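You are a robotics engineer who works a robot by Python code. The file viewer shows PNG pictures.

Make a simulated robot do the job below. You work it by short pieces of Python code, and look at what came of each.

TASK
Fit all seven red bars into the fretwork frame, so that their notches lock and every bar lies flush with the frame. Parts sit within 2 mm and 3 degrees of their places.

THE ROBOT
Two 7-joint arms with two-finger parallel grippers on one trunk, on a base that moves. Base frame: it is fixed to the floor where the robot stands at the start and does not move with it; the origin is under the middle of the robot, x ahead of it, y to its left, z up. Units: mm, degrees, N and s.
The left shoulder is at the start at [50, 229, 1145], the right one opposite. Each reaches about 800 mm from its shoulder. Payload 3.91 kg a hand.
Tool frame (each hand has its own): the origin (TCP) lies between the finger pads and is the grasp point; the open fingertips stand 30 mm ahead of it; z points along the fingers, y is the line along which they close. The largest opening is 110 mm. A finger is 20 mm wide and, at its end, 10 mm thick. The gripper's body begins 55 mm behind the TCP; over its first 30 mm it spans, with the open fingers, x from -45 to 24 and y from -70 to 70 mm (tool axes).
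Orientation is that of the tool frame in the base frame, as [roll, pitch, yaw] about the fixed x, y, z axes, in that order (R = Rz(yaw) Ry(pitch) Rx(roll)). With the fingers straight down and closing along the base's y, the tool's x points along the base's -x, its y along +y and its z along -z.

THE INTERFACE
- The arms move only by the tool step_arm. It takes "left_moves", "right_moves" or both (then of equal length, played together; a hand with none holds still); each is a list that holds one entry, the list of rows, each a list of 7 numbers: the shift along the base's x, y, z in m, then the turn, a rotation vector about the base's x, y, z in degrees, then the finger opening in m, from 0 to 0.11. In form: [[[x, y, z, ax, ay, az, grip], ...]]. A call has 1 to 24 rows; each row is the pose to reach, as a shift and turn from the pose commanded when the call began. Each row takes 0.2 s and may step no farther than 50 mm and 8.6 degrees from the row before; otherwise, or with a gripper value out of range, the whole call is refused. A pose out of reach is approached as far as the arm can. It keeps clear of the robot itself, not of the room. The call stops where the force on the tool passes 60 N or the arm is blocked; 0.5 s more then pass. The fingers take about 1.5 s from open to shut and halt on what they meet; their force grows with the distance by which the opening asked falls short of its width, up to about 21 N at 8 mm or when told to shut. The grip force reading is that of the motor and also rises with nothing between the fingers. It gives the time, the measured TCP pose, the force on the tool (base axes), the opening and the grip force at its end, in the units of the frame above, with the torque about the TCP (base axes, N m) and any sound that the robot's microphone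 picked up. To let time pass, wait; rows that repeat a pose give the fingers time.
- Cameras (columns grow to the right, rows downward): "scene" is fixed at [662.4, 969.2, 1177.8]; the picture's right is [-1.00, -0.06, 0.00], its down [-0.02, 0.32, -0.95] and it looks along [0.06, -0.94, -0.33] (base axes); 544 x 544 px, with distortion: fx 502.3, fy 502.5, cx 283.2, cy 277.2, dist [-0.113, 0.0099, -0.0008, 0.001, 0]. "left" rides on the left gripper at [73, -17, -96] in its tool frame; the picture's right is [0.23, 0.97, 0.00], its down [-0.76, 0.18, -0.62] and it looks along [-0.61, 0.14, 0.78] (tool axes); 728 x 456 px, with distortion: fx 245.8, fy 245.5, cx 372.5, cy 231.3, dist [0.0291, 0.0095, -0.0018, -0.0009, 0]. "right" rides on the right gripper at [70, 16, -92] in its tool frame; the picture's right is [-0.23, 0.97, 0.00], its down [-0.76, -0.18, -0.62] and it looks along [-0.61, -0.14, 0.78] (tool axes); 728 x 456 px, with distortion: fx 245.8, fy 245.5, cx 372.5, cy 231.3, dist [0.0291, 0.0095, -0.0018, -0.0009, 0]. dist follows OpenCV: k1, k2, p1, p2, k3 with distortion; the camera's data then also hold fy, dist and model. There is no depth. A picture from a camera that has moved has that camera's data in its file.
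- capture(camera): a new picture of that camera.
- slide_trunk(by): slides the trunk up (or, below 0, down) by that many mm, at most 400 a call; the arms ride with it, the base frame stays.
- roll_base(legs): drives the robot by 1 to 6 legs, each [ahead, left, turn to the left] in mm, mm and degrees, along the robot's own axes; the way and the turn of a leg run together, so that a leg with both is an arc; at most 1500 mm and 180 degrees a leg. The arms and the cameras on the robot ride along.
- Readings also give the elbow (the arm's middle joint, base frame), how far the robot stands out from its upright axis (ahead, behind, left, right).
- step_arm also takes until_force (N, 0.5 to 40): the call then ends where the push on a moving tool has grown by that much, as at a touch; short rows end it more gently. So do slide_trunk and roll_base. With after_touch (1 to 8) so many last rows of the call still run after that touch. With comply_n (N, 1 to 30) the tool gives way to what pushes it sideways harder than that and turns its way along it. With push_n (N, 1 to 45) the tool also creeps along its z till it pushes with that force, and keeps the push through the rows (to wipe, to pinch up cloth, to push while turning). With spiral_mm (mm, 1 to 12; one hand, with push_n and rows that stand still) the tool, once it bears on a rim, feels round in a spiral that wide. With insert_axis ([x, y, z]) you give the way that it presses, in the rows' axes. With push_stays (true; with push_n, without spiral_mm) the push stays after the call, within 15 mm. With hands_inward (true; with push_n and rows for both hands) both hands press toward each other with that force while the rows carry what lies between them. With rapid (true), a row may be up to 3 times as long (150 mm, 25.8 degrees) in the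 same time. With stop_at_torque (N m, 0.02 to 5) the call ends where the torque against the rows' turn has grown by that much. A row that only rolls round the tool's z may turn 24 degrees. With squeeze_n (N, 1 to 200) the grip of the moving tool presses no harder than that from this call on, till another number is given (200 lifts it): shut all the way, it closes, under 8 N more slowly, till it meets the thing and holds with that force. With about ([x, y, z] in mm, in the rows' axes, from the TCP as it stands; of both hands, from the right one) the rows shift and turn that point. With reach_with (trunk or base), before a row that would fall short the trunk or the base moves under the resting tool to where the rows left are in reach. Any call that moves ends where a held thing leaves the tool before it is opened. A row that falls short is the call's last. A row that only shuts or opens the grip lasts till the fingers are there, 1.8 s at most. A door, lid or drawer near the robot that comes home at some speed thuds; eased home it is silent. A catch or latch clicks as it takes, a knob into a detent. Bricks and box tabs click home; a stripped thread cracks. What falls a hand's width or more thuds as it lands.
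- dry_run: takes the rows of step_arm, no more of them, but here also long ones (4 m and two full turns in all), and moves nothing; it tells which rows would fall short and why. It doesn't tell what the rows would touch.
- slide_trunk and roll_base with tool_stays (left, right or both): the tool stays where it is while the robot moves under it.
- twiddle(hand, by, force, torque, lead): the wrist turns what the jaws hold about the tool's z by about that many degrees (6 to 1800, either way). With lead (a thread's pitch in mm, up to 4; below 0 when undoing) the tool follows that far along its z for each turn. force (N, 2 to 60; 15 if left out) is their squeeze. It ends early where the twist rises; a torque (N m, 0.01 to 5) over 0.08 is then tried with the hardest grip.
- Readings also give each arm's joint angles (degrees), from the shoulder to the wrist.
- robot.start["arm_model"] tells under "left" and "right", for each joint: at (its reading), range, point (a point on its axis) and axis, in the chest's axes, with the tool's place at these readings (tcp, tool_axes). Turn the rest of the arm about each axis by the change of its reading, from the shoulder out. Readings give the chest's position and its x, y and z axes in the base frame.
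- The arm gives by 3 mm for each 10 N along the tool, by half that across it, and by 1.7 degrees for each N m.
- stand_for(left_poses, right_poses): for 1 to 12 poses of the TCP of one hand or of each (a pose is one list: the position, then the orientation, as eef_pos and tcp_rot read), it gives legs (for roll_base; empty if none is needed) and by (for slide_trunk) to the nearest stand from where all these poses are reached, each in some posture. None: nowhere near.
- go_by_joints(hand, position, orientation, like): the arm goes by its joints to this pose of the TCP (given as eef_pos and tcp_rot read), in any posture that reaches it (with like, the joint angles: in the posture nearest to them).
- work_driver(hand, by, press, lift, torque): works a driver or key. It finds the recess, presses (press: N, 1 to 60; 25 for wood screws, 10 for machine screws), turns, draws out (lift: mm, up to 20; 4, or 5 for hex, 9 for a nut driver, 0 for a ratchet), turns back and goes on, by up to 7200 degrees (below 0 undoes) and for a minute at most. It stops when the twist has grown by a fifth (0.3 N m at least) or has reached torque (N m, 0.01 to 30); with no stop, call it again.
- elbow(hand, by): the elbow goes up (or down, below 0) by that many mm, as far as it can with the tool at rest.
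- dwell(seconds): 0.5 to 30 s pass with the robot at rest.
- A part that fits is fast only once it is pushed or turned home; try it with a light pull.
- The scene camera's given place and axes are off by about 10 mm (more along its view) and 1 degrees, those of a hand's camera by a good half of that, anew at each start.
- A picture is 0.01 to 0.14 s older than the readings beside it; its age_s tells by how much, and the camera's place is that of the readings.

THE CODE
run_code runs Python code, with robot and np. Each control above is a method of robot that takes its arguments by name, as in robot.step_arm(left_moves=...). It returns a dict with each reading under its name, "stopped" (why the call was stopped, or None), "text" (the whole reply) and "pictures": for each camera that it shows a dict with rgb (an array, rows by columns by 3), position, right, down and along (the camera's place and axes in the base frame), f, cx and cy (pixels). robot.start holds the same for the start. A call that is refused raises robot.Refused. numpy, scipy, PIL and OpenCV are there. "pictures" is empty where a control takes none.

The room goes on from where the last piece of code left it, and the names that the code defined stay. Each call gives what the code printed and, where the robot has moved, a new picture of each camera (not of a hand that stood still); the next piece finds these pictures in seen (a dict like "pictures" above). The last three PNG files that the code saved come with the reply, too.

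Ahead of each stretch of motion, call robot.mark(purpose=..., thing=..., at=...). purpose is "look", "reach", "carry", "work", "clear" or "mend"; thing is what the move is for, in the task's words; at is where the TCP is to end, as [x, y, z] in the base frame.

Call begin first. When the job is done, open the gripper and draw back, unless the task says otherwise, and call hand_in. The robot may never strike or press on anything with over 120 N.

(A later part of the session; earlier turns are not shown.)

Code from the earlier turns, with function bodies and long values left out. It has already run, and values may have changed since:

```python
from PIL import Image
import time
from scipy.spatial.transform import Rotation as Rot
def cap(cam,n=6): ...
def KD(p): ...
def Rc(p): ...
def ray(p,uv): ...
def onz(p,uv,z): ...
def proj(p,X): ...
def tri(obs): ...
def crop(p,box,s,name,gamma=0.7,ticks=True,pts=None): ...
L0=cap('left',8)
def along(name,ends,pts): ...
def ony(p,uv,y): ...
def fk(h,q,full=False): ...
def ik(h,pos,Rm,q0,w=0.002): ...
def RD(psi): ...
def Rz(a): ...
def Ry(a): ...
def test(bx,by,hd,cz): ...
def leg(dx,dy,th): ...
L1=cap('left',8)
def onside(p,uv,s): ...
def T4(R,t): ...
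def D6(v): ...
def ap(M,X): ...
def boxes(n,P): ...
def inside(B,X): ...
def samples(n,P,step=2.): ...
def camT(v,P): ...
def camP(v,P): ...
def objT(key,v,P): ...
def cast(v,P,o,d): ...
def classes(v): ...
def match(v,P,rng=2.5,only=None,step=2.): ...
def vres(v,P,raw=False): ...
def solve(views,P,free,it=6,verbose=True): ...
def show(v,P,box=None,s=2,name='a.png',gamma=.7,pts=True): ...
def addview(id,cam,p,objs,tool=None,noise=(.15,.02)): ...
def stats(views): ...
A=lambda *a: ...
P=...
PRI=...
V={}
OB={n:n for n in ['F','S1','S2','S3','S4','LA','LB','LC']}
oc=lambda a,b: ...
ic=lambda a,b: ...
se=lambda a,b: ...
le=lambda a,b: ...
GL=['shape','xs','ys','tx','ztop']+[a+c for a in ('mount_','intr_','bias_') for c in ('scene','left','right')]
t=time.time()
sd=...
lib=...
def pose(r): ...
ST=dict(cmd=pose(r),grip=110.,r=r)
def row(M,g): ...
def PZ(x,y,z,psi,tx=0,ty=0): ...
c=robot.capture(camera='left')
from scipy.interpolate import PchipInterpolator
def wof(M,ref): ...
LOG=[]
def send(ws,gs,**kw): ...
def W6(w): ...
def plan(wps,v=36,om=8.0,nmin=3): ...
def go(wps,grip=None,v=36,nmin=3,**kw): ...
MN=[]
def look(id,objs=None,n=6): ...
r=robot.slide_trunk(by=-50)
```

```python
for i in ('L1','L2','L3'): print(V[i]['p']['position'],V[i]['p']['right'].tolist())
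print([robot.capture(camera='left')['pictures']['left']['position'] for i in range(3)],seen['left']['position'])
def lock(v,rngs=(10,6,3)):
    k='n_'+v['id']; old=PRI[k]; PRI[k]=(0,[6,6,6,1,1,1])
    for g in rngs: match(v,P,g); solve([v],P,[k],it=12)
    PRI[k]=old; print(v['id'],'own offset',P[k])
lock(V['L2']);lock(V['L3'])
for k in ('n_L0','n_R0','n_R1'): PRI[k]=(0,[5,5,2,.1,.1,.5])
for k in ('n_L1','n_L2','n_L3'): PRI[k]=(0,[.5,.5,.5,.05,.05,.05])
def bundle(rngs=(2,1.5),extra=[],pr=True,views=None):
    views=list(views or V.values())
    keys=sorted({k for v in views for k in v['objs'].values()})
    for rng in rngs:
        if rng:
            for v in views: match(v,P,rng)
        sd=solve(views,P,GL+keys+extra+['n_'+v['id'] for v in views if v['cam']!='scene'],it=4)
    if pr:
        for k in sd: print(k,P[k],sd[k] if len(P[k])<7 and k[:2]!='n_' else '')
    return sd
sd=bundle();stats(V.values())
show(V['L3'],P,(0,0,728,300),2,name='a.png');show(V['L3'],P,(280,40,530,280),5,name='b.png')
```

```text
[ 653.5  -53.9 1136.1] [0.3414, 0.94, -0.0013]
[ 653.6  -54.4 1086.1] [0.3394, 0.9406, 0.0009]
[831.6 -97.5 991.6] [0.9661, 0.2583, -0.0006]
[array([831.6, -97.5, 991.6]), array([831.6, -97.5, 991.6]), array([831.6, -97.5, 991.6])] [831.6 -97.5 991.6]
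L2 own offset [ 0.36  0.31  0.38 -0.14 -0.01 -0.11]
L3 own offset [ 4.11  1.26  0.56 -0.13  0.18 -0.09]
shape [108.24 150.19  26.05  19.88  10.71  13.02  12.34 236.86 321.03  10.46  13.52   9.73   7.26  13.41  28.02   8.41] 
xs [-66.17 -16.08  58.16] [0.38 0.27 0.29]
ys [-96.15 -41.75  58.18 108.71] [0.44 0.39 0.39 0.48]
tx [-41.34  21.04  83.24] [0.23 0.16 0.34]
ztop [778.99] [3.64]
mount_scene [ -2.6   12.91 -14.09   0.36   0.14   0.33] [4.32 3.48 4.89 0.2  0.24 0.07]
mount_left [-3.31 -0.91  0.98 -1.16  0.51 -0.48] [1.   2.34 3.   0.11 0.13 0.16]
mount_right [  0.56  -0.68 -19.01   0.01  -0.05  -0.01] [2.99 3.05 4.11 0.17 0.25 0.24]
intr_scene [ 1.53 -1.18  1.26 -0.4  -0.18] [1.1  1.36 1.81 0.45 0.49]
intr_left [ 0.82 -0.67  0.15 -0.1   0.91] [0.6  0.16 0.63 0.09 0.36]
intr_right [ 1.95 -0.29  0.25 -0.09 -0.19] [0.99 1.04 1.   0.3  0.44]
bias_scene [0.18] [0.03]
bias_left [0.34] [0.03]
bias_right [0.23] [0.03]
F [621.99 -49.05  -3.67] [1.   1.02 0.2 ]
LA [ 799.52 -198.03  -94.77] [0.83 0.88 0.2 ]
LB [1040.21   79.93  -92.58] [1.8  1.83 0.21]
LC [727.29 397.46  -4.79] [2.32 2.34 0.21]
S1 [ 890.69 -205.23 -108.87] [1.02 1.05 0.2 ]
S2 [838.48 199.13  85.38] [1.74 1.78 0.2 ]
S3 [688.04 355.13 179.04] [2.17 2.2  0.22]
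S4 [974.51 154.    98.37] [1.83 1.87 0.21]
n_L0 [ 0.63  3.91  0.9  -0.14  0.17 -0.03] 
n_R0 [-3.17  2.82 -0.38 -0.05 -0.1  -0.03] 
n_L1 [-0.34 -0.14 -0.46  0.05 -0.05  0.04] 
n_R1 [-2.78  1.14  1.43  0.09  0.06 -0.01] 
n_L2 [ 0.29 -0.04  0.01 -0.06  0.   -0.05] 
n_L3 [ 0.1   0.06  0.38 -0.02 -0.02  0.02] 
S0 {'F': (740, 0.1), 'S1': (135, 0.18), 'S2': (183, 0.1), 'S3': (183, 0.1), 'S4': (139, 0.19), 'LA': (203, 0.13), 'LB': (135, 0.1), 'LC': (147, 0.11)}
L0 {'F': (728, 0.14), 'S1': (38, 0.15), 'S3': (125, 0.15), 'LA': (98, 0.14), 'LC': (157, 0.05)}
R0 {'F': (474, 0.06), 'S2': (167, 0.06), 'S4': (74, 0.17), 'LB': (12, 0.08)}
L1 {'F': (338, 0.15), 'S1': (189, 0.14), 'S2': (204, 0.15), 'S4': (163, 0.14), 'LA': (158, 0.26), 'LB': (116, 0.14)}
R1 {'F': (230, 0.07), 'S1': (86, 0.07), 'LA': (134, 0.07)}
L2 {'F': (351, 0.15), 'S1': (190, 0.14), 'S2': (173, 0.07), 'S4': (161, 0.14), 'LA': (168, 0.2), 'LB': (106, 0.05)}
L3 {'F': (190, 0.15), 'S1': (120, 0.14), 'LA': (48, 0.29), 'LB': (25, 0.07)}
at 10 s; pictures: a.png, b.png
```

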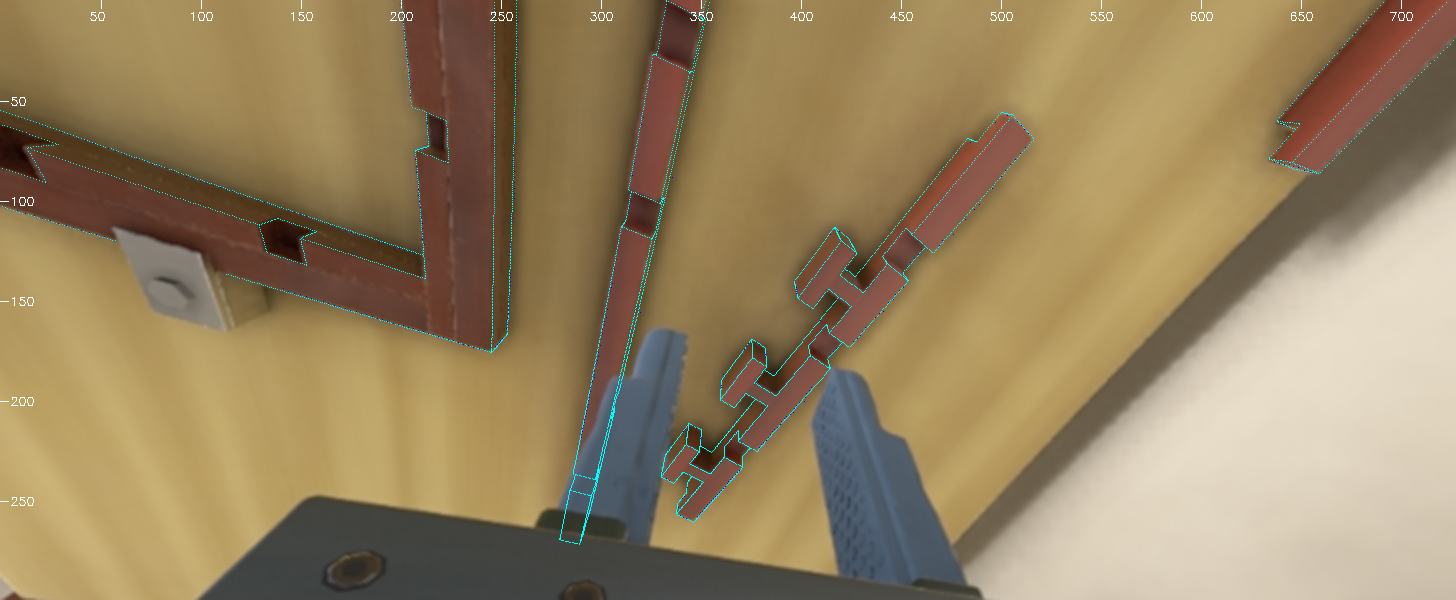

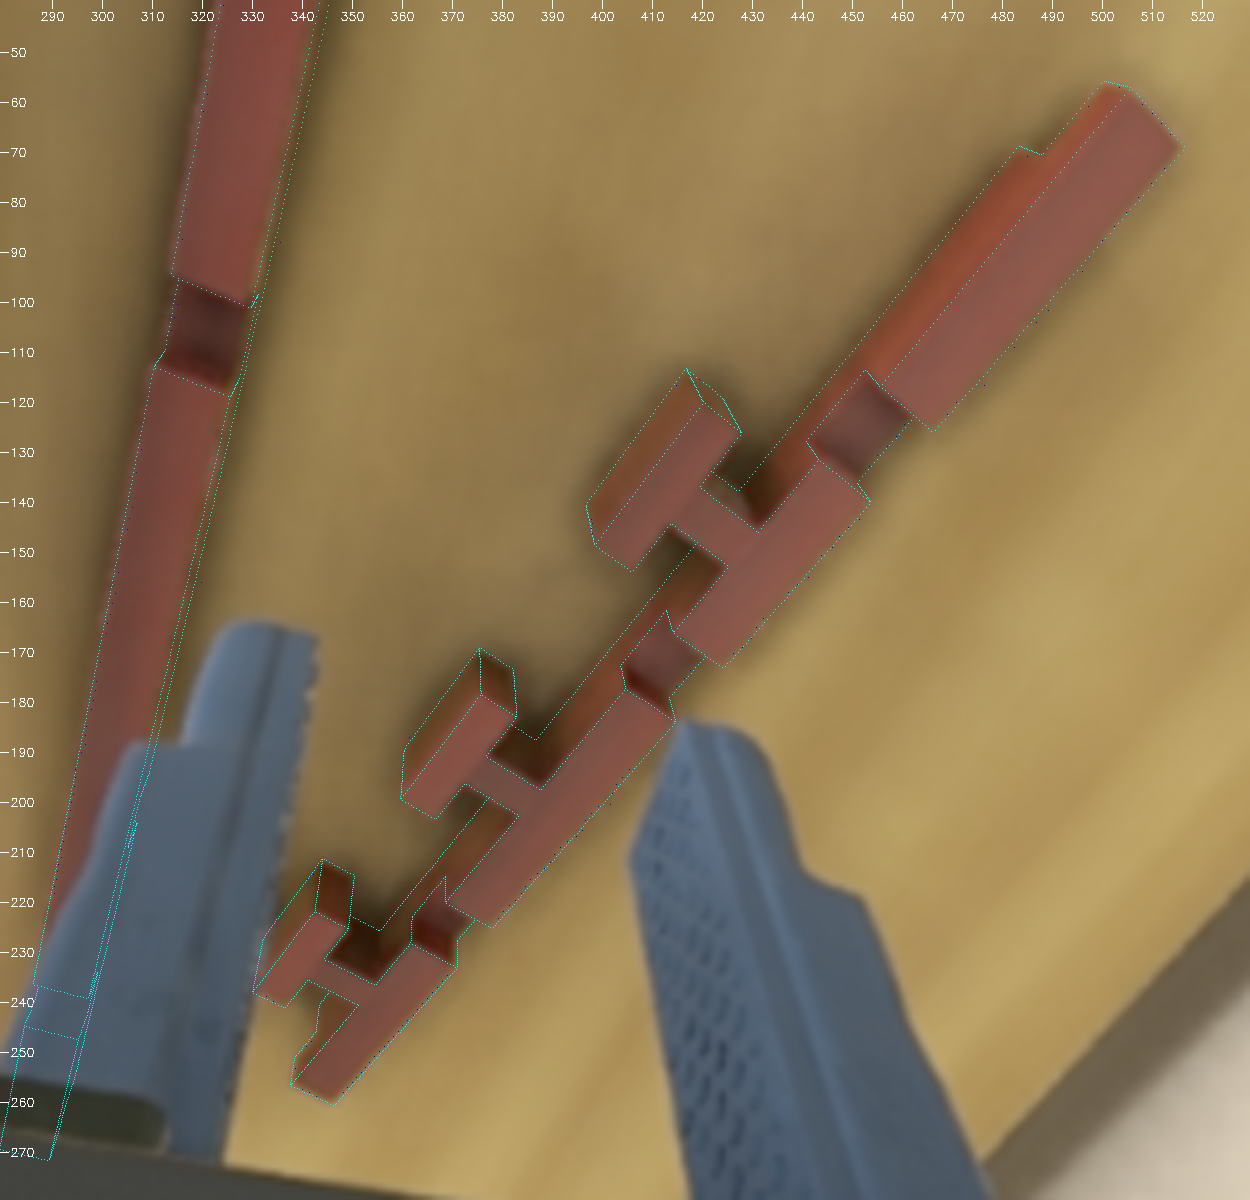

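```python
MNOM=T4(Rot.from_euler('xyz',[-38.55,0.03,76.87],degrees=True).as_matrix(),[72.7,-16.7,-96.3])
for p_,r_ in ((L0,robot.start),):
    M=np.linalg.inv(pose(r_))@T4(Rc(p_).T,p_['position']);MN.append(M);print(M[:3,3],Rot.from_matrix(M[:3,:3]).as_euler('xyz',degrees=True))
def toolcam():
    p=dict(L0);p['position']=MNOM[:3,3];p['right'],p['down'],p['along']=MNOM[:3,:3].T
    return camP(dict(p=p,cam='left',id='x'),P)
def fpts(g): return proj(toolcam(),[[a*10,b*(g/2+t),z] for a in(1,-1) for b in (1,-1) for t in (0,10) for z in (30,10)])
a=np.hstack([crop(L1,(200,135,290,235),8,None,pts=fpts(110)),crop(L1,(445,180,535,280),8,None,pts=fpts(110))]);Image.fromarray(a).save('a.png')
crop(V['L3']['p'],(290,150,470,250),8,'b.png',pts=fpts(40))
a=V['L3']['p']['avg'];print(a[85,480:512].T.round())
s=a[...,0]*.80-a[...,1];Image.fromarray(np.clip(s*5+60,0,255).astype(np.uint8)[:300]).resize((1456,600),Image.BICUBIC).save('c.png')
```

```text
[ 72.7 -17.5 -96.3] [-38.58   0.05  76.86]
[[115. 113. 113. 112. 108. 106. 106. 107. 108. 109. 109. 111. 111. 112. 113. 113. 112. 112. 112. 110. 108. 106. 108. 112. 113. 114. 116. 120. 124.
  128. 132. 135.]
 [ 47.  47.  50.  53.  53.  54.  55.  56.  56.  56.  56.  57.  57.  58.  58.  58.  57.  57.  58.  58.  59.  64.  72.  82.  86.  88.  89.  92.  95.
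   98. 102. 105.]
 [ 30.  32.  36.  41.  42.  44.  44.  46.  46.  46.  45.  46.  46.  46.  46.  46.  46.  46.  46.  45.  43.  43.  44.  47.  48.  47.  46.  48.  50.
   52.  54.  55.]]
at 10 s; pictures: a.png, b.png, c.png
```

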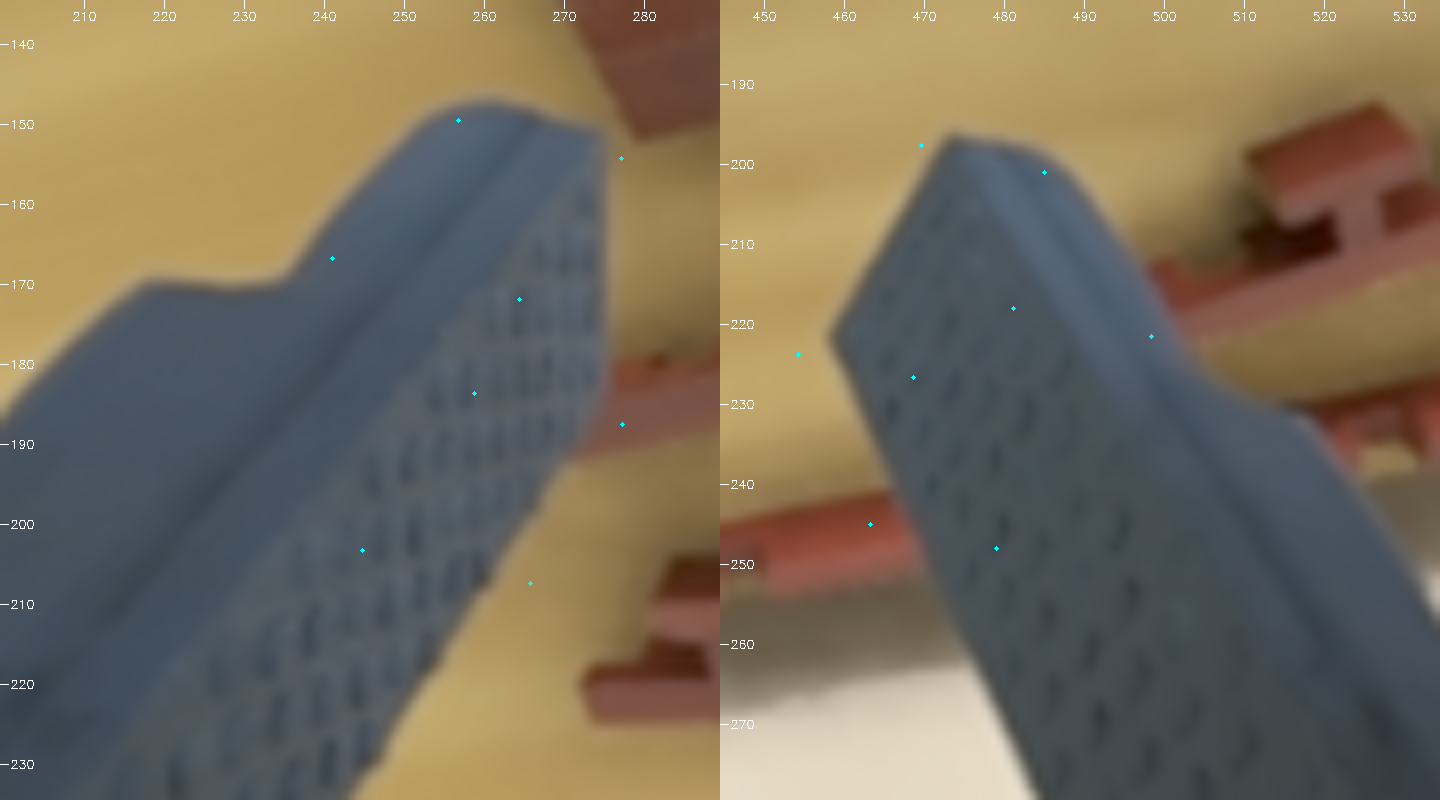

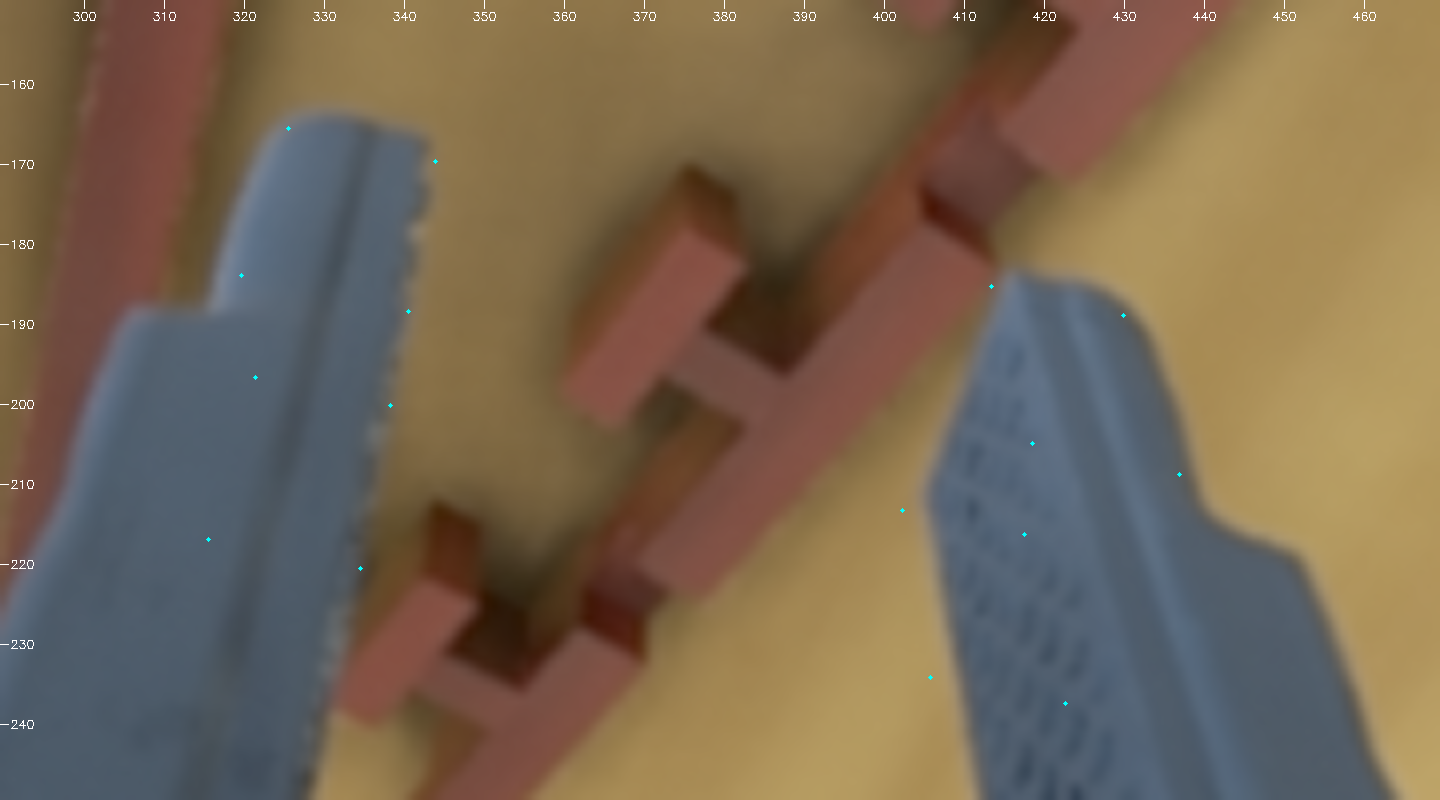

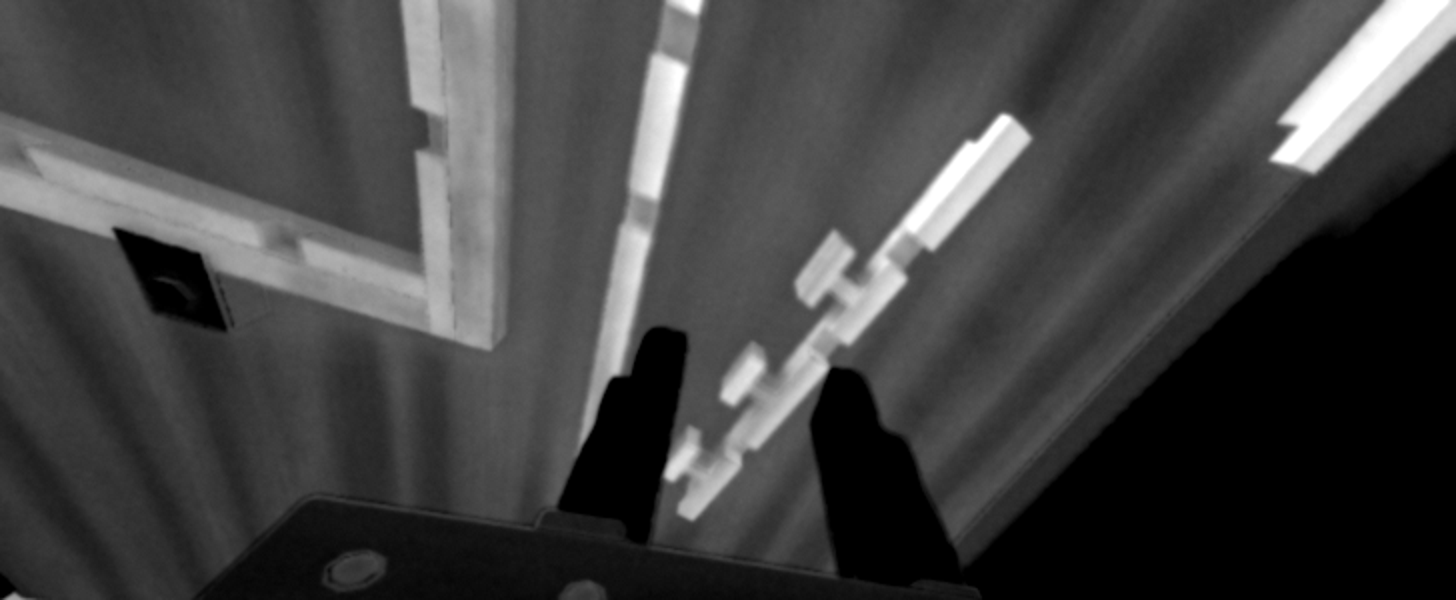

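```python
lib=lib.replace("lum=v['p']['avg']@[.299,.587,.114]","lum=v['p']['avg']@[-{'left':.8,'right':.84,'scene':.79}[v['cam']],1,0]").replace("(gm>2.5)","(gm>1.5)").replace("gm[k]/10,.3,1","gm[k]/6,.3,1")
lib=lib.replace("    return np.concatenate(R) if R","    for X,uv in v.get('tpts',[]): R.append((proj(p,X)[0]-uv)/.5)\n    return np.concatenate(R) if R")
exec(lib)
for v in V.values(): v.pop('spl',None)
p=dict(L0);p['position']=MNOM[:3,3];p['right'],p['down'],p['along']=MNOM[:3,:3].T
V['G']=dict(id='G',cam='left',p=p,objs={},tpts=[([10,-55,30],(274.8,150.8)),([-10,-55,30],(275.3,184.5)),([10,55,30],(473,195.8)),([-10,55,30],(457.7,222)),([10,-20,30],(343.3,166.3)),([10,20,30],(415.3,183)),([-10,20,30],(404.8,211.5))])
P['n_G']=np.zeros(6);PRI['n_G']=(0,[.3,.3,.3,.02,.02,.02])
sd=bundle();stats(V.values());print(vres(V['G'],P)*.5)
```

```text
shape [107.6  149.27  25.58  19.51  10.79  13.06  11.67 234.89 318.5   10.33  13.51   9.71   7.36  13.62  27.32   8.35] 
xs [-65.73 -16.04  57.95] [0.34 0.26 0.28]
ys [-96.01 -42.14  58.07 107.9 ] [0.41 0.36 0.33 0.41]
tx [-40.68  20.91  82.67] [0.18 0.14 0.28]
ztop [777.85] [0.93]
mount_scene [-10.    13.79  -4.75   0.38   0.18   0.4 ] [2.52 1.03 3.76 0.2  0.19 0.05]
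mount_left [-3.28 -0.36  3.64 -1.46  0.34 -0.24] [0.38 0.41 0.58 0.1  0.09 0.1 ]
mount_right [  3.65  -1.92 -12.79   0.14  -0.03   0.18] [2.94 2.63 3.08 0.18 0.25 0.23]
intr_scene [ 2.03 -3.2   1.14 -0.16 -0.15] [1.12 1.3  1.81 0.44 0.49]
intr_left [ 2.16 -0.65  1.58 -0.21  0.87] [0.55 0.15 0.6  0.09 0.34]
intr_right [ 1.27  0.33 -0.49  0.09 -0.17] [1.04 1.06 1.01 0.31 0.45]
bias_scene [0.13] [0.02]
bias_left [0.27] [0.02]
bias_right [0.19] [0.03]
F [625.24 -50.39  -3.94] [0.58 0.54 0.12]
LA [ 800.23 -198.88  -94.93] [0.51 0.56 0.13]
LB [1040.99   75.53  -92.95] [1.13 0.92 0.13]
LC [731.82 392.29  -4.88] [1.27 1.5  0.14]
S1 [ 891.28 -206.72 -109.13] [0.65 0.61 0.13]
S2 [841.32 195.15  85.04] [0.94 0.99 0.13]
S3 [692.56 350.74 178.89] [1.19 1.39 0.15]
S4 [976.44 149.68  98.16] [1.08 0.99 0.13]
n_L0 [ 3.05 -1.09  0.71  0.02  0.11  0.09] 
n_R0 [-0.28  2.47 -0.32  0.02 -0.04 -0.05] 
n_L1 [-0.84 -0.49 -0.55  0.05 -0.04  0.02] 
n_R1 [-1.51  5.68  0.82  0.01  0.05 -0.17] 
n_L2 [-0.15 -0.2   0.11 -0.1   0.   -0.09] 
n_L3 [ 0.93  0.58  0.42  0.03 -0.02  0.07] 
n_G [-0.36  0.05  0.02  0.   -0.   -0.  ] 
S0 {'F': (761, 0.12), 'S1': (137, 0.15), 'S2': (185, 0.05), 'S3': (186, 0.09), 'S4': (178, 0.07), 'LA': (222, 0.19), 'LB': (223, 0.07), 'LC': (160, 0.07)}
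L0 {'F': (737, 0.09), 'S1': (39, 0.13), 'S3': (132, 0.1), 'LA': (105, 0.14), 'LC': (157, 0.12)}
R0 {'F': (473, 0.08), 'S2': (173, 0.09), 'S4': (101, 0.17), 'LB': (16, 0.09)}
L1 {'F': (458, 0.12), 'S1': (187, 0.1), 'S2': (207, 0.08), 'S4': (161, 0.07), 'LA': (204, 0.22), 'LB': (174, 0.17)}
R1 {'F': (230, 0.09), 'S1': (91, 0.08), 'LA': (133, 0.1)}
L2 {'F': (456, 0.12), 'S1': (191, 0.08), 'S2': (172, 0.08), 'S4': (163, 0.07), 'LA': (203, 0.16), 'LB': (180, 0.14)}
L3 {'F': (203, 0.13), 'S1': (238, 0.11), 'LA': (140, 0.21), 'LB': (39, 0.19)}
G {}
[ 0.07  0.25  0.13  1.02  0.06 -0.68 -0.47  0.15  0.45  0.39 -0.04 -0.43 -0.95  0.03]
at 10 s; pictures: none, as the robot has not moved
```

```python
def gp(n,X,z,ref):
    q=P[n]; c=A(q[0],q[1],0)+Rz(q[2])@[X,0,0]; psi=ref+(q[2]-ref+90)%180-90
    return A(c[0],c[1],z,psi,0,0)
w=gp('S1',-7,825,-109);print(w)
go([w+[0,0,15,0,0,0],w],grip=26)
v=look('L4');PRI['n_L4']=PRI['n_L3'];lock(v,(6,3));sd=bundle();stats([v])
show(v,P,(0,0,728,300),2,name='a.png');show(v,P,(290,60,480,280),5,name='b.png')
```

```text
[ 893.58 -200.1   825.   -109.13    0.      0.  ]
t 11.4 at [ 893.1  -200.1   825.2  -109.3     0.16    0.16] err [-0.48  0.    0.2  -0.17  0.16  0.16] 
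  F [0.0, -0.5, -0.4] T [0.02, 0.0, 0.01] gap 25.8 0.0 q [79.1, 16.0, -80.0, 39.1, 78.1, -86.4, -53.6] chest 1094.8 ["left joints allow a turn about the tool's z of: [120.0, -220.0]", 'stops so far: 1']
L4 own offset [ 0.21 -2.15  0.68  0.16 -0.34 -0.12]
shape [107.47 149.04  25.63  19.42  10.44  13.36  11.82 234.57 317.92  10.33  13.49   9.72   8.15  13.66  27.41   8.27] 
xs [-65.65 -15.9   57.85] [0.32 0.24 0.26]
ys [-95.51 -41.96  58.03 107.57] [0.25 0.33 0.29 0.37]
tx [-40.51  20.88  82.5 ] [0.16 0.13 0.25]
ztop [777.88] [0.7]
mount_scene [-9.39 13.83 -2.74  0.41  0.27  0.39] [2.4  0.87 3.43 0.2  0.18 0.04]
mount_left [-3.26 -0.2   3.34 -1.36  0.42 -0.24] [0.37 0.4  0.54 0.09 0.08 0.09]
mount_right [  3.66  -1.86 -13.07   0.15  -0.06   0.14] [2.91 2.62 3.04 0.18 0.25 0.23]
intr_scene [ 1.6  -2.28  0.87 -0.14 -0.12] [1.1  1.27 1.81 0.44 0.49]
intr_left [ 2.58 -0.49  1.46 -0.03  0.72] [0.5  0.13 0.53 0.08 0.31]
intr_right [ 1.49 -0.19 -0.58  0.04 -0.15] [1.03 1.06 1.   0.31 0.45]
bias_scene [0.15] [0.02]
bias_left [0.3] [0.02]
bias_right [0.19] [0.03]
F [625.04 -50.08  -3.91] [0.56 0.52 0.12]
LA [ 800.03 -198.27  -94.88] [0.39 0.45 0.12]
LB [1040.06   75.82  -92.94] [0.93 0.81 0.12]
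LC [731.35 391.79  -4.88] [1.22 1.32 0.13]
S1 [ 890.82 -205.93 -109.07] [0.46 0.48 0.12]
S2 [840.79 195.16  85.06] [0.87 0.88 0.12]
S3 [692.2  350.36 178.89] [1.15 1.23 0.14]
S4 [975.69 149.64  98.18] [0.93 0.87 0.13]
n_L0 [ 2.74 -0.42  0.74 -0.1   0.04  0.04] 
n_R0 [-0.56  2.52 -0.36  0.02 -0.06 -0.08] 
n_L1 [-0.83 -0.47 -0.62  0.04 -0.04  0.04] 
n_R1 [-1.31  5.5   0.88  0.02  0.06 -0.12] 
n_L2 [-0.24 -0.17  0.01 -0.1  -0.   -0.07] 
n_L3 [0.67 1.04 0.24 0.01 0.05 0.08] 
n_G [-0.43 -0.04  0.02  0.   -0.   -0.  ] 
n_L4 [ 0.35 -0.51  0.36  0.01 -0.13 -0.05] 
L4 {'F': (153, 0.09), 'S1': (131, 0.17), 'LA': (152, 0.11)}
at 11 s; pictures: scene, left, a.png, b.png
```

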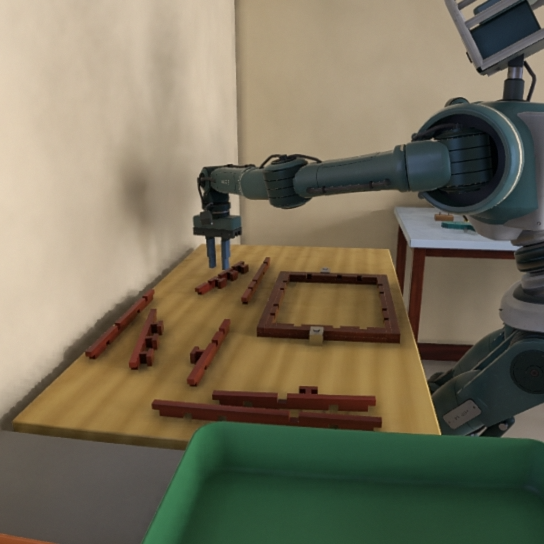

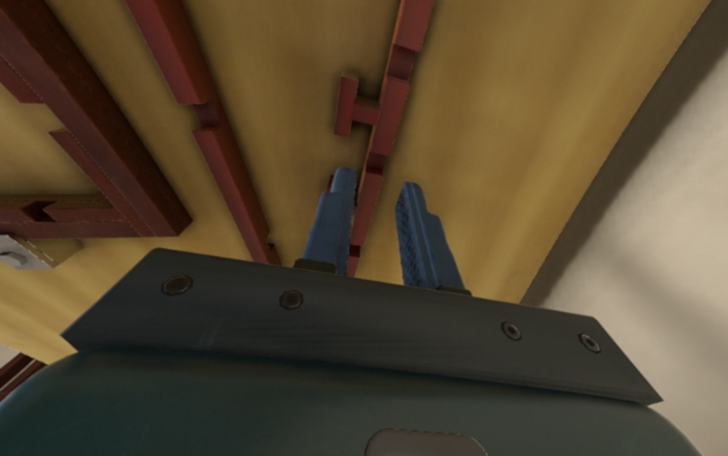

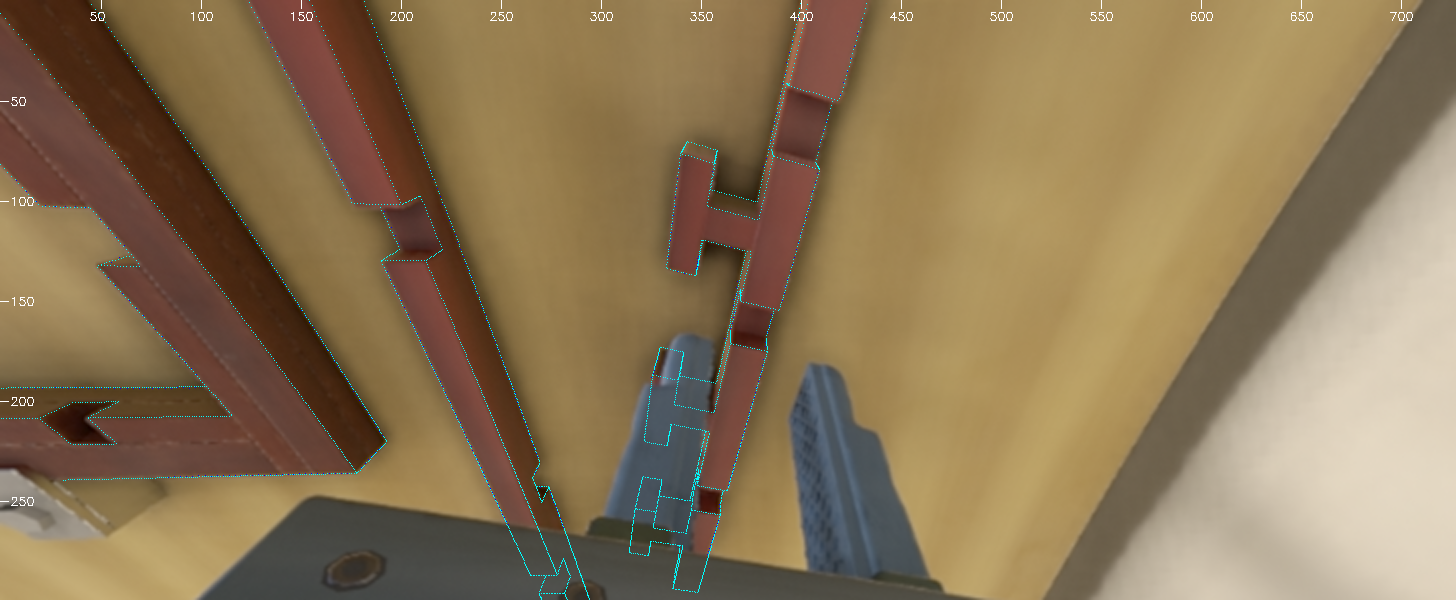

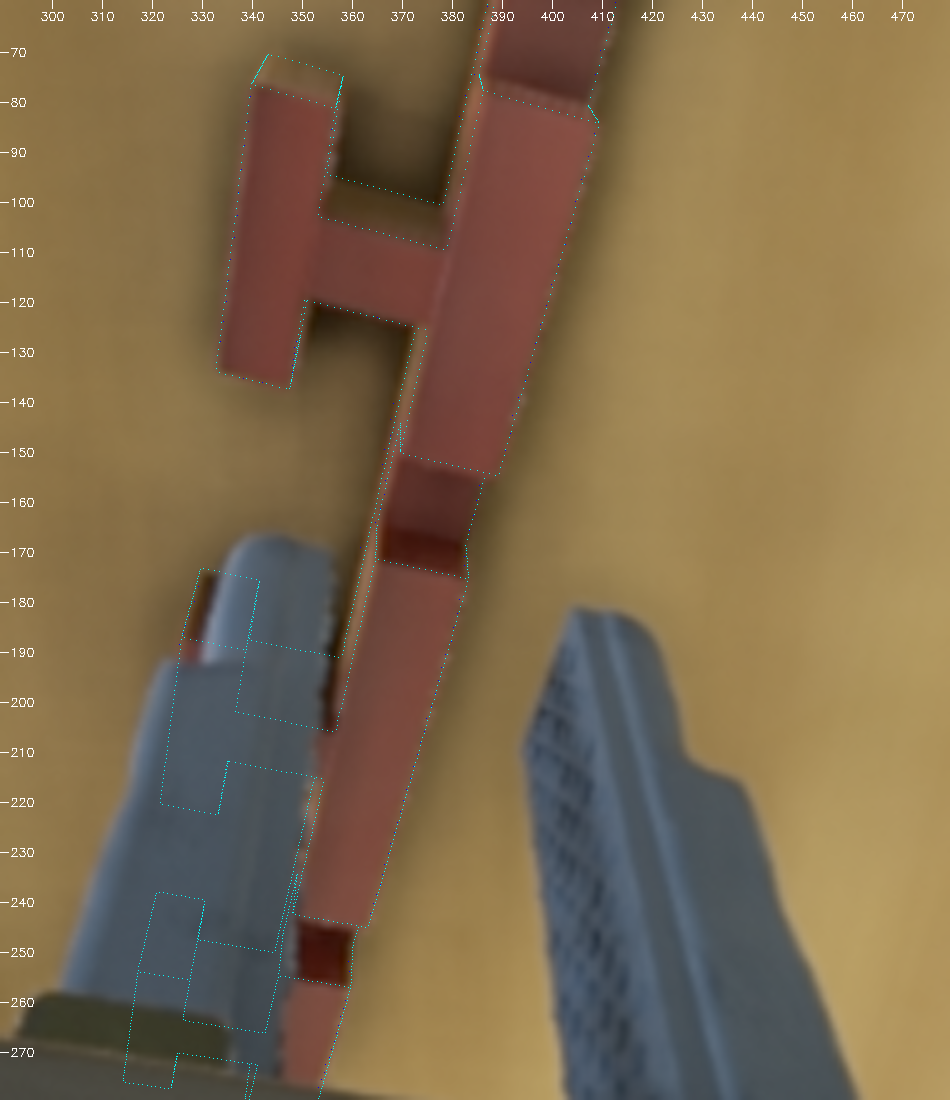

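```python
def toolT(v): return camT(v,P)@np.linalg.inv(MNOM@D6(P['mount_left']))
def rel(v,n):
    M=np.linalg.inv(objT(v['objs'][n],v,P))@toolT(v); w=wof(M,0); w[:3]=ap(M,A(0,0,30)[None])[0]; return w
print('tip in bar',rel(v,'S1'))
w=gp('S1',-8,792.5,-109);print(w)
r=go([w],v=14,until_force=8)
if not r['stopped']:
    r=send([ST['w']]*2,[0,0])
v=look('L5');PRI['n_L5']=PRI['n_L3']
```

```text
tip in bar [-7.27  1.2  18.02 -0.3  -0.07  0.11]
[ 893.43 -198.37  792.5  -109.07    0.      0.  ]
t 13.1 at [ 893.1  -197.1   793.   -109.2     0.16    0.16] err [-0.33  1.27  0.5  -0.13  0.16  0.16] 
  F [0.2, 1.0, 0.2] T [-0.02, 0.0, -0.01] gap 25.8 0.1 q [76.2, 14.6, -80.0, 35.9, 76.9, -83.1, -55.2] chest 1094.8 ["left joints allow a turn about the tool's z of: [110.0, -230.0]", 'stops so far: 1']
t 13.8 at [ 893.1  -197.1   793.   -109.2     0.16    0.16] err [-0.33  1.27  0.5  -0.13  0.16  0.16] 
  F [0.6, 0.0, 0.1] T [-0.02, 0.02, 0.0] gap 11.5 20.9 q [76.2, 14.6, -79.9, 35.9, 76.9, -83.1, -55.2] chest 1094.8 ['left_mean force: [-0.09, -0.01, 0.1]', 'right_mean force: [0.24, 0.04, 0.25]', "left joints allow a turn about the tool's z of: [110.0, -230.0]", 'stops so far: 1']
at 14 s; pictures: scene, left
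```

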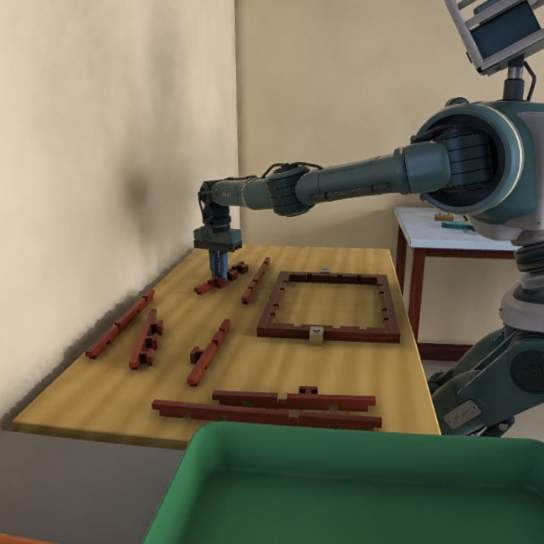

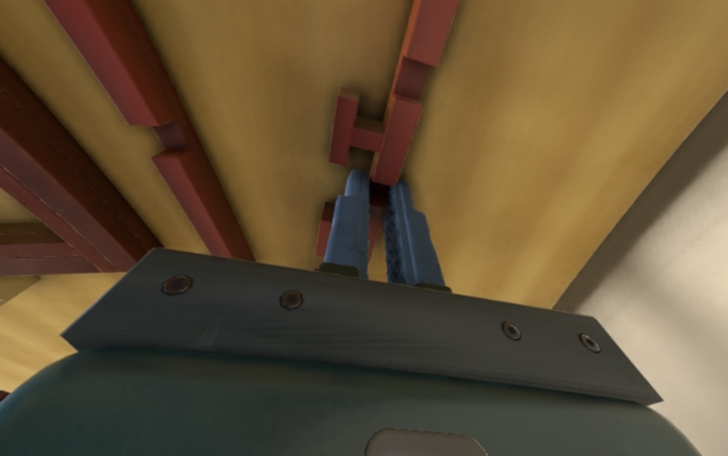

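```python
lib=lib.replace("return v['tool']@T4","return camT(v,P)@np.linalg.inv(MNOM@D6(P['mount_left']))@T4");exec(lib)
FL=T4(np.diag([-1.,1,-1]),[0,0,0])
def six(M): return np.r_[M[:3,3],Rot.from_matrix(M[:3,:3]).as_euler('xyz',degrees=True)]
def grasped(v,n):
    P[n+'g']=P[n].copy(); v['objs'][n]=n+'g'
    for g in (6,3,1.5): match(v,P,g); solve([v],P,['n_'+v['id'],n+'g'],it=10)
    P['h_'+n]=six(np.linalg.inv(toolT(v)@FL)@objT(n+'g',v,P)); PRI['h_'+n]=(P['h_'+n].copy(),[.5,.5,.3,.3,.3,.3])
    stats([v]);print('moved',P[n+'g']-P[n],'in hand',P['h_'+n],'n',P['n_'+v['id']])
    OB[n]='h_'+n
grasped(v,'S1')
def goal(n):
    if n[0]=='S': return A(0,P['ys'][{'S2':0,'S4':1,'S1':2,'S3':3}[n]],0,0,0,0)
    return A(P['xs'][{'LB':0,'LC':1,'LA':2}[n]],0,0,0,0,90)
def S6(q): return T4(Rot.from_euler('xyz',q[3:],degrees=True).as_matrix(),q[:3])
def placew(n,dz,ref):
    M=objT('F',None,P)@S6(goal(n)+[0,0,dz,0,0,0])@np.linalg.inv(FL@S6(P['h_'+n])); return wof(M,ref)
w=placew('S1',65,0);print(w)
show(v,P,(0,0,728,300),2,name='a.png')
robot.mark(purpose='carry',thing='first short red bar',at=list(map(float,placew('S1',0,0)[:3])))
w0=ST['w'].copy()
go([w0+[0,0,40,0,0,0],(w0+w)/2+[0,0,40,0,0,0],w])
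v=look('L6');PRI['n_L6']=PRI['n_L3']
```

```text
L5 {'F': (87, 0.11), 'S1': (107, 0.11), 'LA': (123, 0.1)}
moved [ 0.91 -0.52 -0.51] in hand [  9.2    0.08 -15.09   0.09  -0.    -0.39] n [-0.13  0.15  0.6  -0.11 -0.09  0.04]
[619.8    8.32 857.97  -3.52  -0.09   0.01]
t 18.3 at [620.7   10.7  858.8   -3.2   -0.1    0.01] err [ 0.9   2.38  0.83  0.32 -0.01 -0.  ] 
  F [-0.1, 0.5, -0.1] T [0.01, 0.02, -0.02] gap 11.5 20.7 q [65.7, 66.4, -75.4, 140.8, 77.9, -92.3, 102.7] chest 1095.3 ["left joints allow a turn about the tool's z of: [270.0, -70.0]", 'stops so far: 1']
at 18 s; pictures: scene, left, a.png
```

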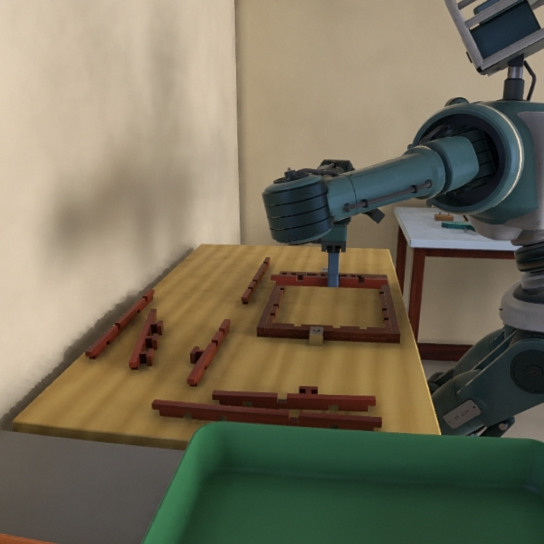

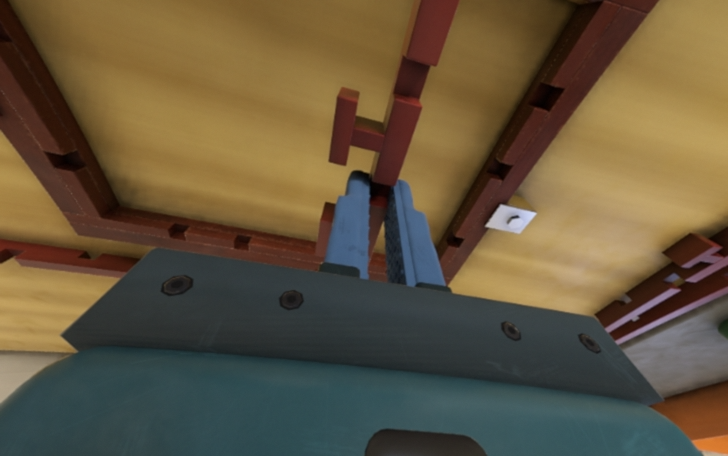

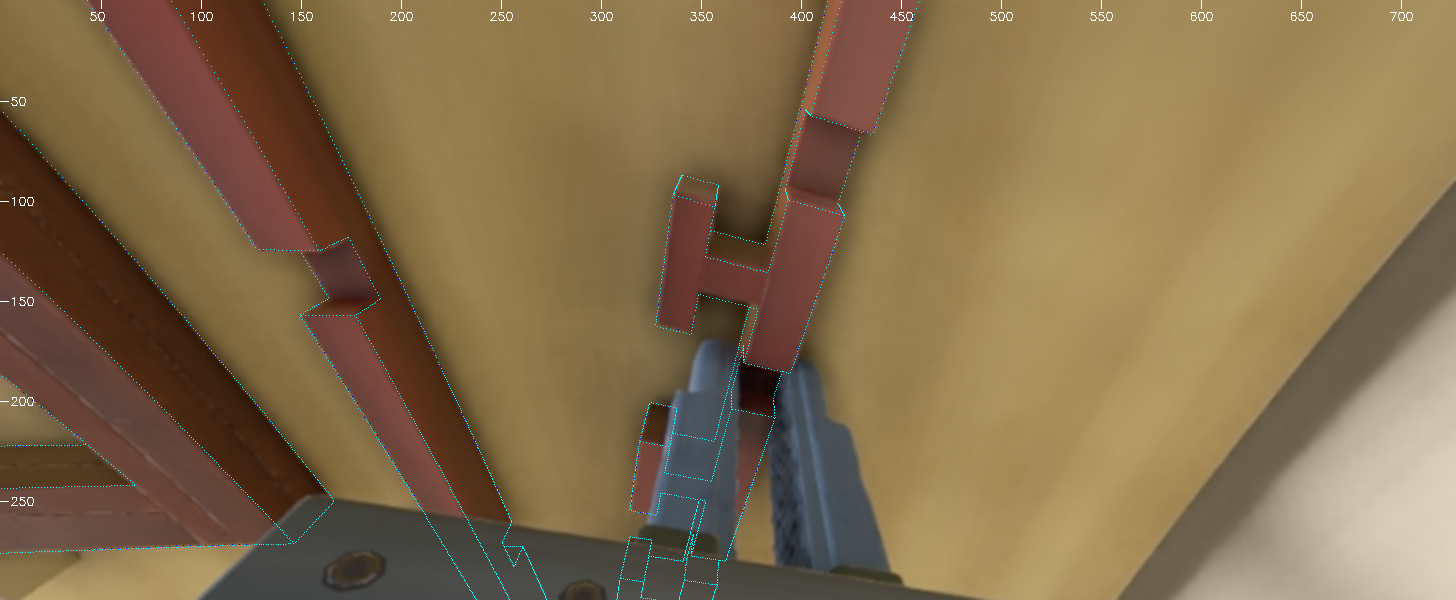

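```python
PRI['h_S1']=(P['h_S1'].copy(),[1,.5,.5,.5,1,.5])
lock(v,(8,5,3));sd=bundle();stats([v])
def both(v,n,tag,rngs=(2.5,1.5,1.5)):
    k='a_'+n+tag; P[k]=six(np.linalg.inv(objT('F',v,P))@objT(v['objs'][n],v,P)); PRI[k]=(P[k].copy(),[2,2,2,.5,1,1])
    ob=dict(v['objs']);ob[n]=k; v2=dict(v);v2['objs']=ob;v2['m']={}
    s=dict(id='s'+v['id'],cam='scene',p=cap('scene',8),objs=ob,strict=False)
    for g in rngs:
        match(v2,P,g);match(s,P,g,only=[n]);sd=solve([v2,s],P,[k,'n_'+v['id']],it=8)
    stats([v2,s]);print('bar - goal',P[k]-goal(n),'sd',sd[k],'\nhand only ',PRI[k][0]-goal(n),'\nin hand',six(np.linalg.inv(toolT(v)@FL)@objT(k,v,P)))
    return v2,s,k
v2,s,k=both(v,'S1','0')
show(v2,P,(0,0,728,350),2,name='a.png');show(s,P,(245,255,415,355),8,name='b.png')
```

```text
L6 own offset [ 2.56  0.02  0.75 -0.02  0.07  0.02]
shape [107.75 149.48  25.72  19.36  10.48  13.43  11.86 235.24 318.72  10.39  13.36   9.81   7.57  13.59  27.48   8.37] 
xs [-65.66 -15.82  58.04] [0.17 0.23 0.25]
ys [-95.84 -41.6   57.89 107.79] [0.19 0.21 0.25 0.29]
tx [-40.76  21.05  82.72] [0.13 0.12 0.21]
ztop [777.32] [0.46]
mount_scene [-6.48 14.44 -4.59  0.42  0.19  0.33] [1.96 0.72 2.89 0.2  0.16 0.04]
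mount_left [-3.59  0.09  3.46 -1.23  0.52 -0.35] [0.3  0.35 0.43 0.07 0.07 0.07]
mount_right [  2.04  -1.71 -13.12   0.21   0.03   0.08] [2.86 2.58 3.   0.18 0.25 0.23]
intr_scene [ 1.06 -2.    0.83 -0.14 -0.06] [1.05 1.23 1.81 0.44 0.49]
intr_left [ 2.14 -0.4   1.16 -0.    0.6 ] [0.41 0.11 0.44 0.06 0.27]
intr_right [ 1.29 -0.14 -0.82  0.09 -0.16] [1.02 1.05 0.99 0.31 0.45]
bias_scene [0.14] [0.02]
bias_left [0.27] [0.02]
bias_right [0.18] [0.03]
F [623.84 -50.32  -3.76] [0.4  0.37 0.09]
LA [ 799.69 -198.67  -94.72] [0.3  0.36 0.1 ]
LB [1039.64   76.93  -92.79] [0.71 0.69 0.1 ]
LC [729.5  392.89  -4.74] [0.99 0.98 0.11]
S1 [ 890.7  -205.98 -108.93] [0.37 0.4  0.1 ]
S1g [ 891.58 -206.74 -109.5 ] [0.38 0.41 0.1 ]
S2 [839.59 196.12  85.19] [0.7  0.67 0.1 ]
S3 [690.51 351.27 179.02] [0.92 0.91 0.12]
S4 [974.94 150.79  98.31] [0.73 0.71 0.11]
h_S1 [  9.14   0.12 -15.35  -0.25  -0.03  -0.25] [0.31 0.25 0.36 0.16 0.19 0.1 ]
n_L0 [ 0.75  0.3   0.78 -0.14  0.04  0.01] 
n_R0 [-1.61  1.56 -0.38  0.03 -0.05 -0.01] 
n_L1 [-1.2  -0.51 -0.57  0.04 -0.03  0.04] 
n_R1 [-1.46  4.04  0.93  0.02  0.07 -0.06] 
n_L2 [-0.76 -0.19 -0.03 -0.1   0.   -0.07] 
n_L3 [0.53 1.06 0.   0.01 0.05 0.08] 
n_G [-0.37  0.08  0.11  0.   -0.   -0.  ] 
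n_L4 [ 0.54 -0.3  -0.04  0.01 -0.09 -0.03] 
n_L5 [-0.03 -0.28  0.16 -0.04 -0.07 -0.03] 
n_L6 [ 0.91  0.14  0.47 -0.03  0.02  0.01] 
L6 {'F': (403, 0.07), 'S1': (112, 0.1), 'S3': (63, 0.08), 'LA': (87, 0.08), 'LC': (2, 0.22)}
L6 {'F': (403, 0.07), 'S1': (112, 0.1), 'S3': (63, 0.07), 'LA': (86, 0.07), 'LC': (2, 0.23)}
sL6 {'S1': (84, 0.05)}
bar - goal [ 3.79  1.2  65.97 -0.44 -0.09  0.3 ] sd [0.08 0.05 0.09 0.14 0.09 0.04] 
hand only  [ 3.8   1.22 65.85 -0.45 -0.11  0.28] 
in hand [  9.11   0.11 -15.25  -0.24  -0.01  -0.24]
at 18 s; pictures: a.png, b.png
```

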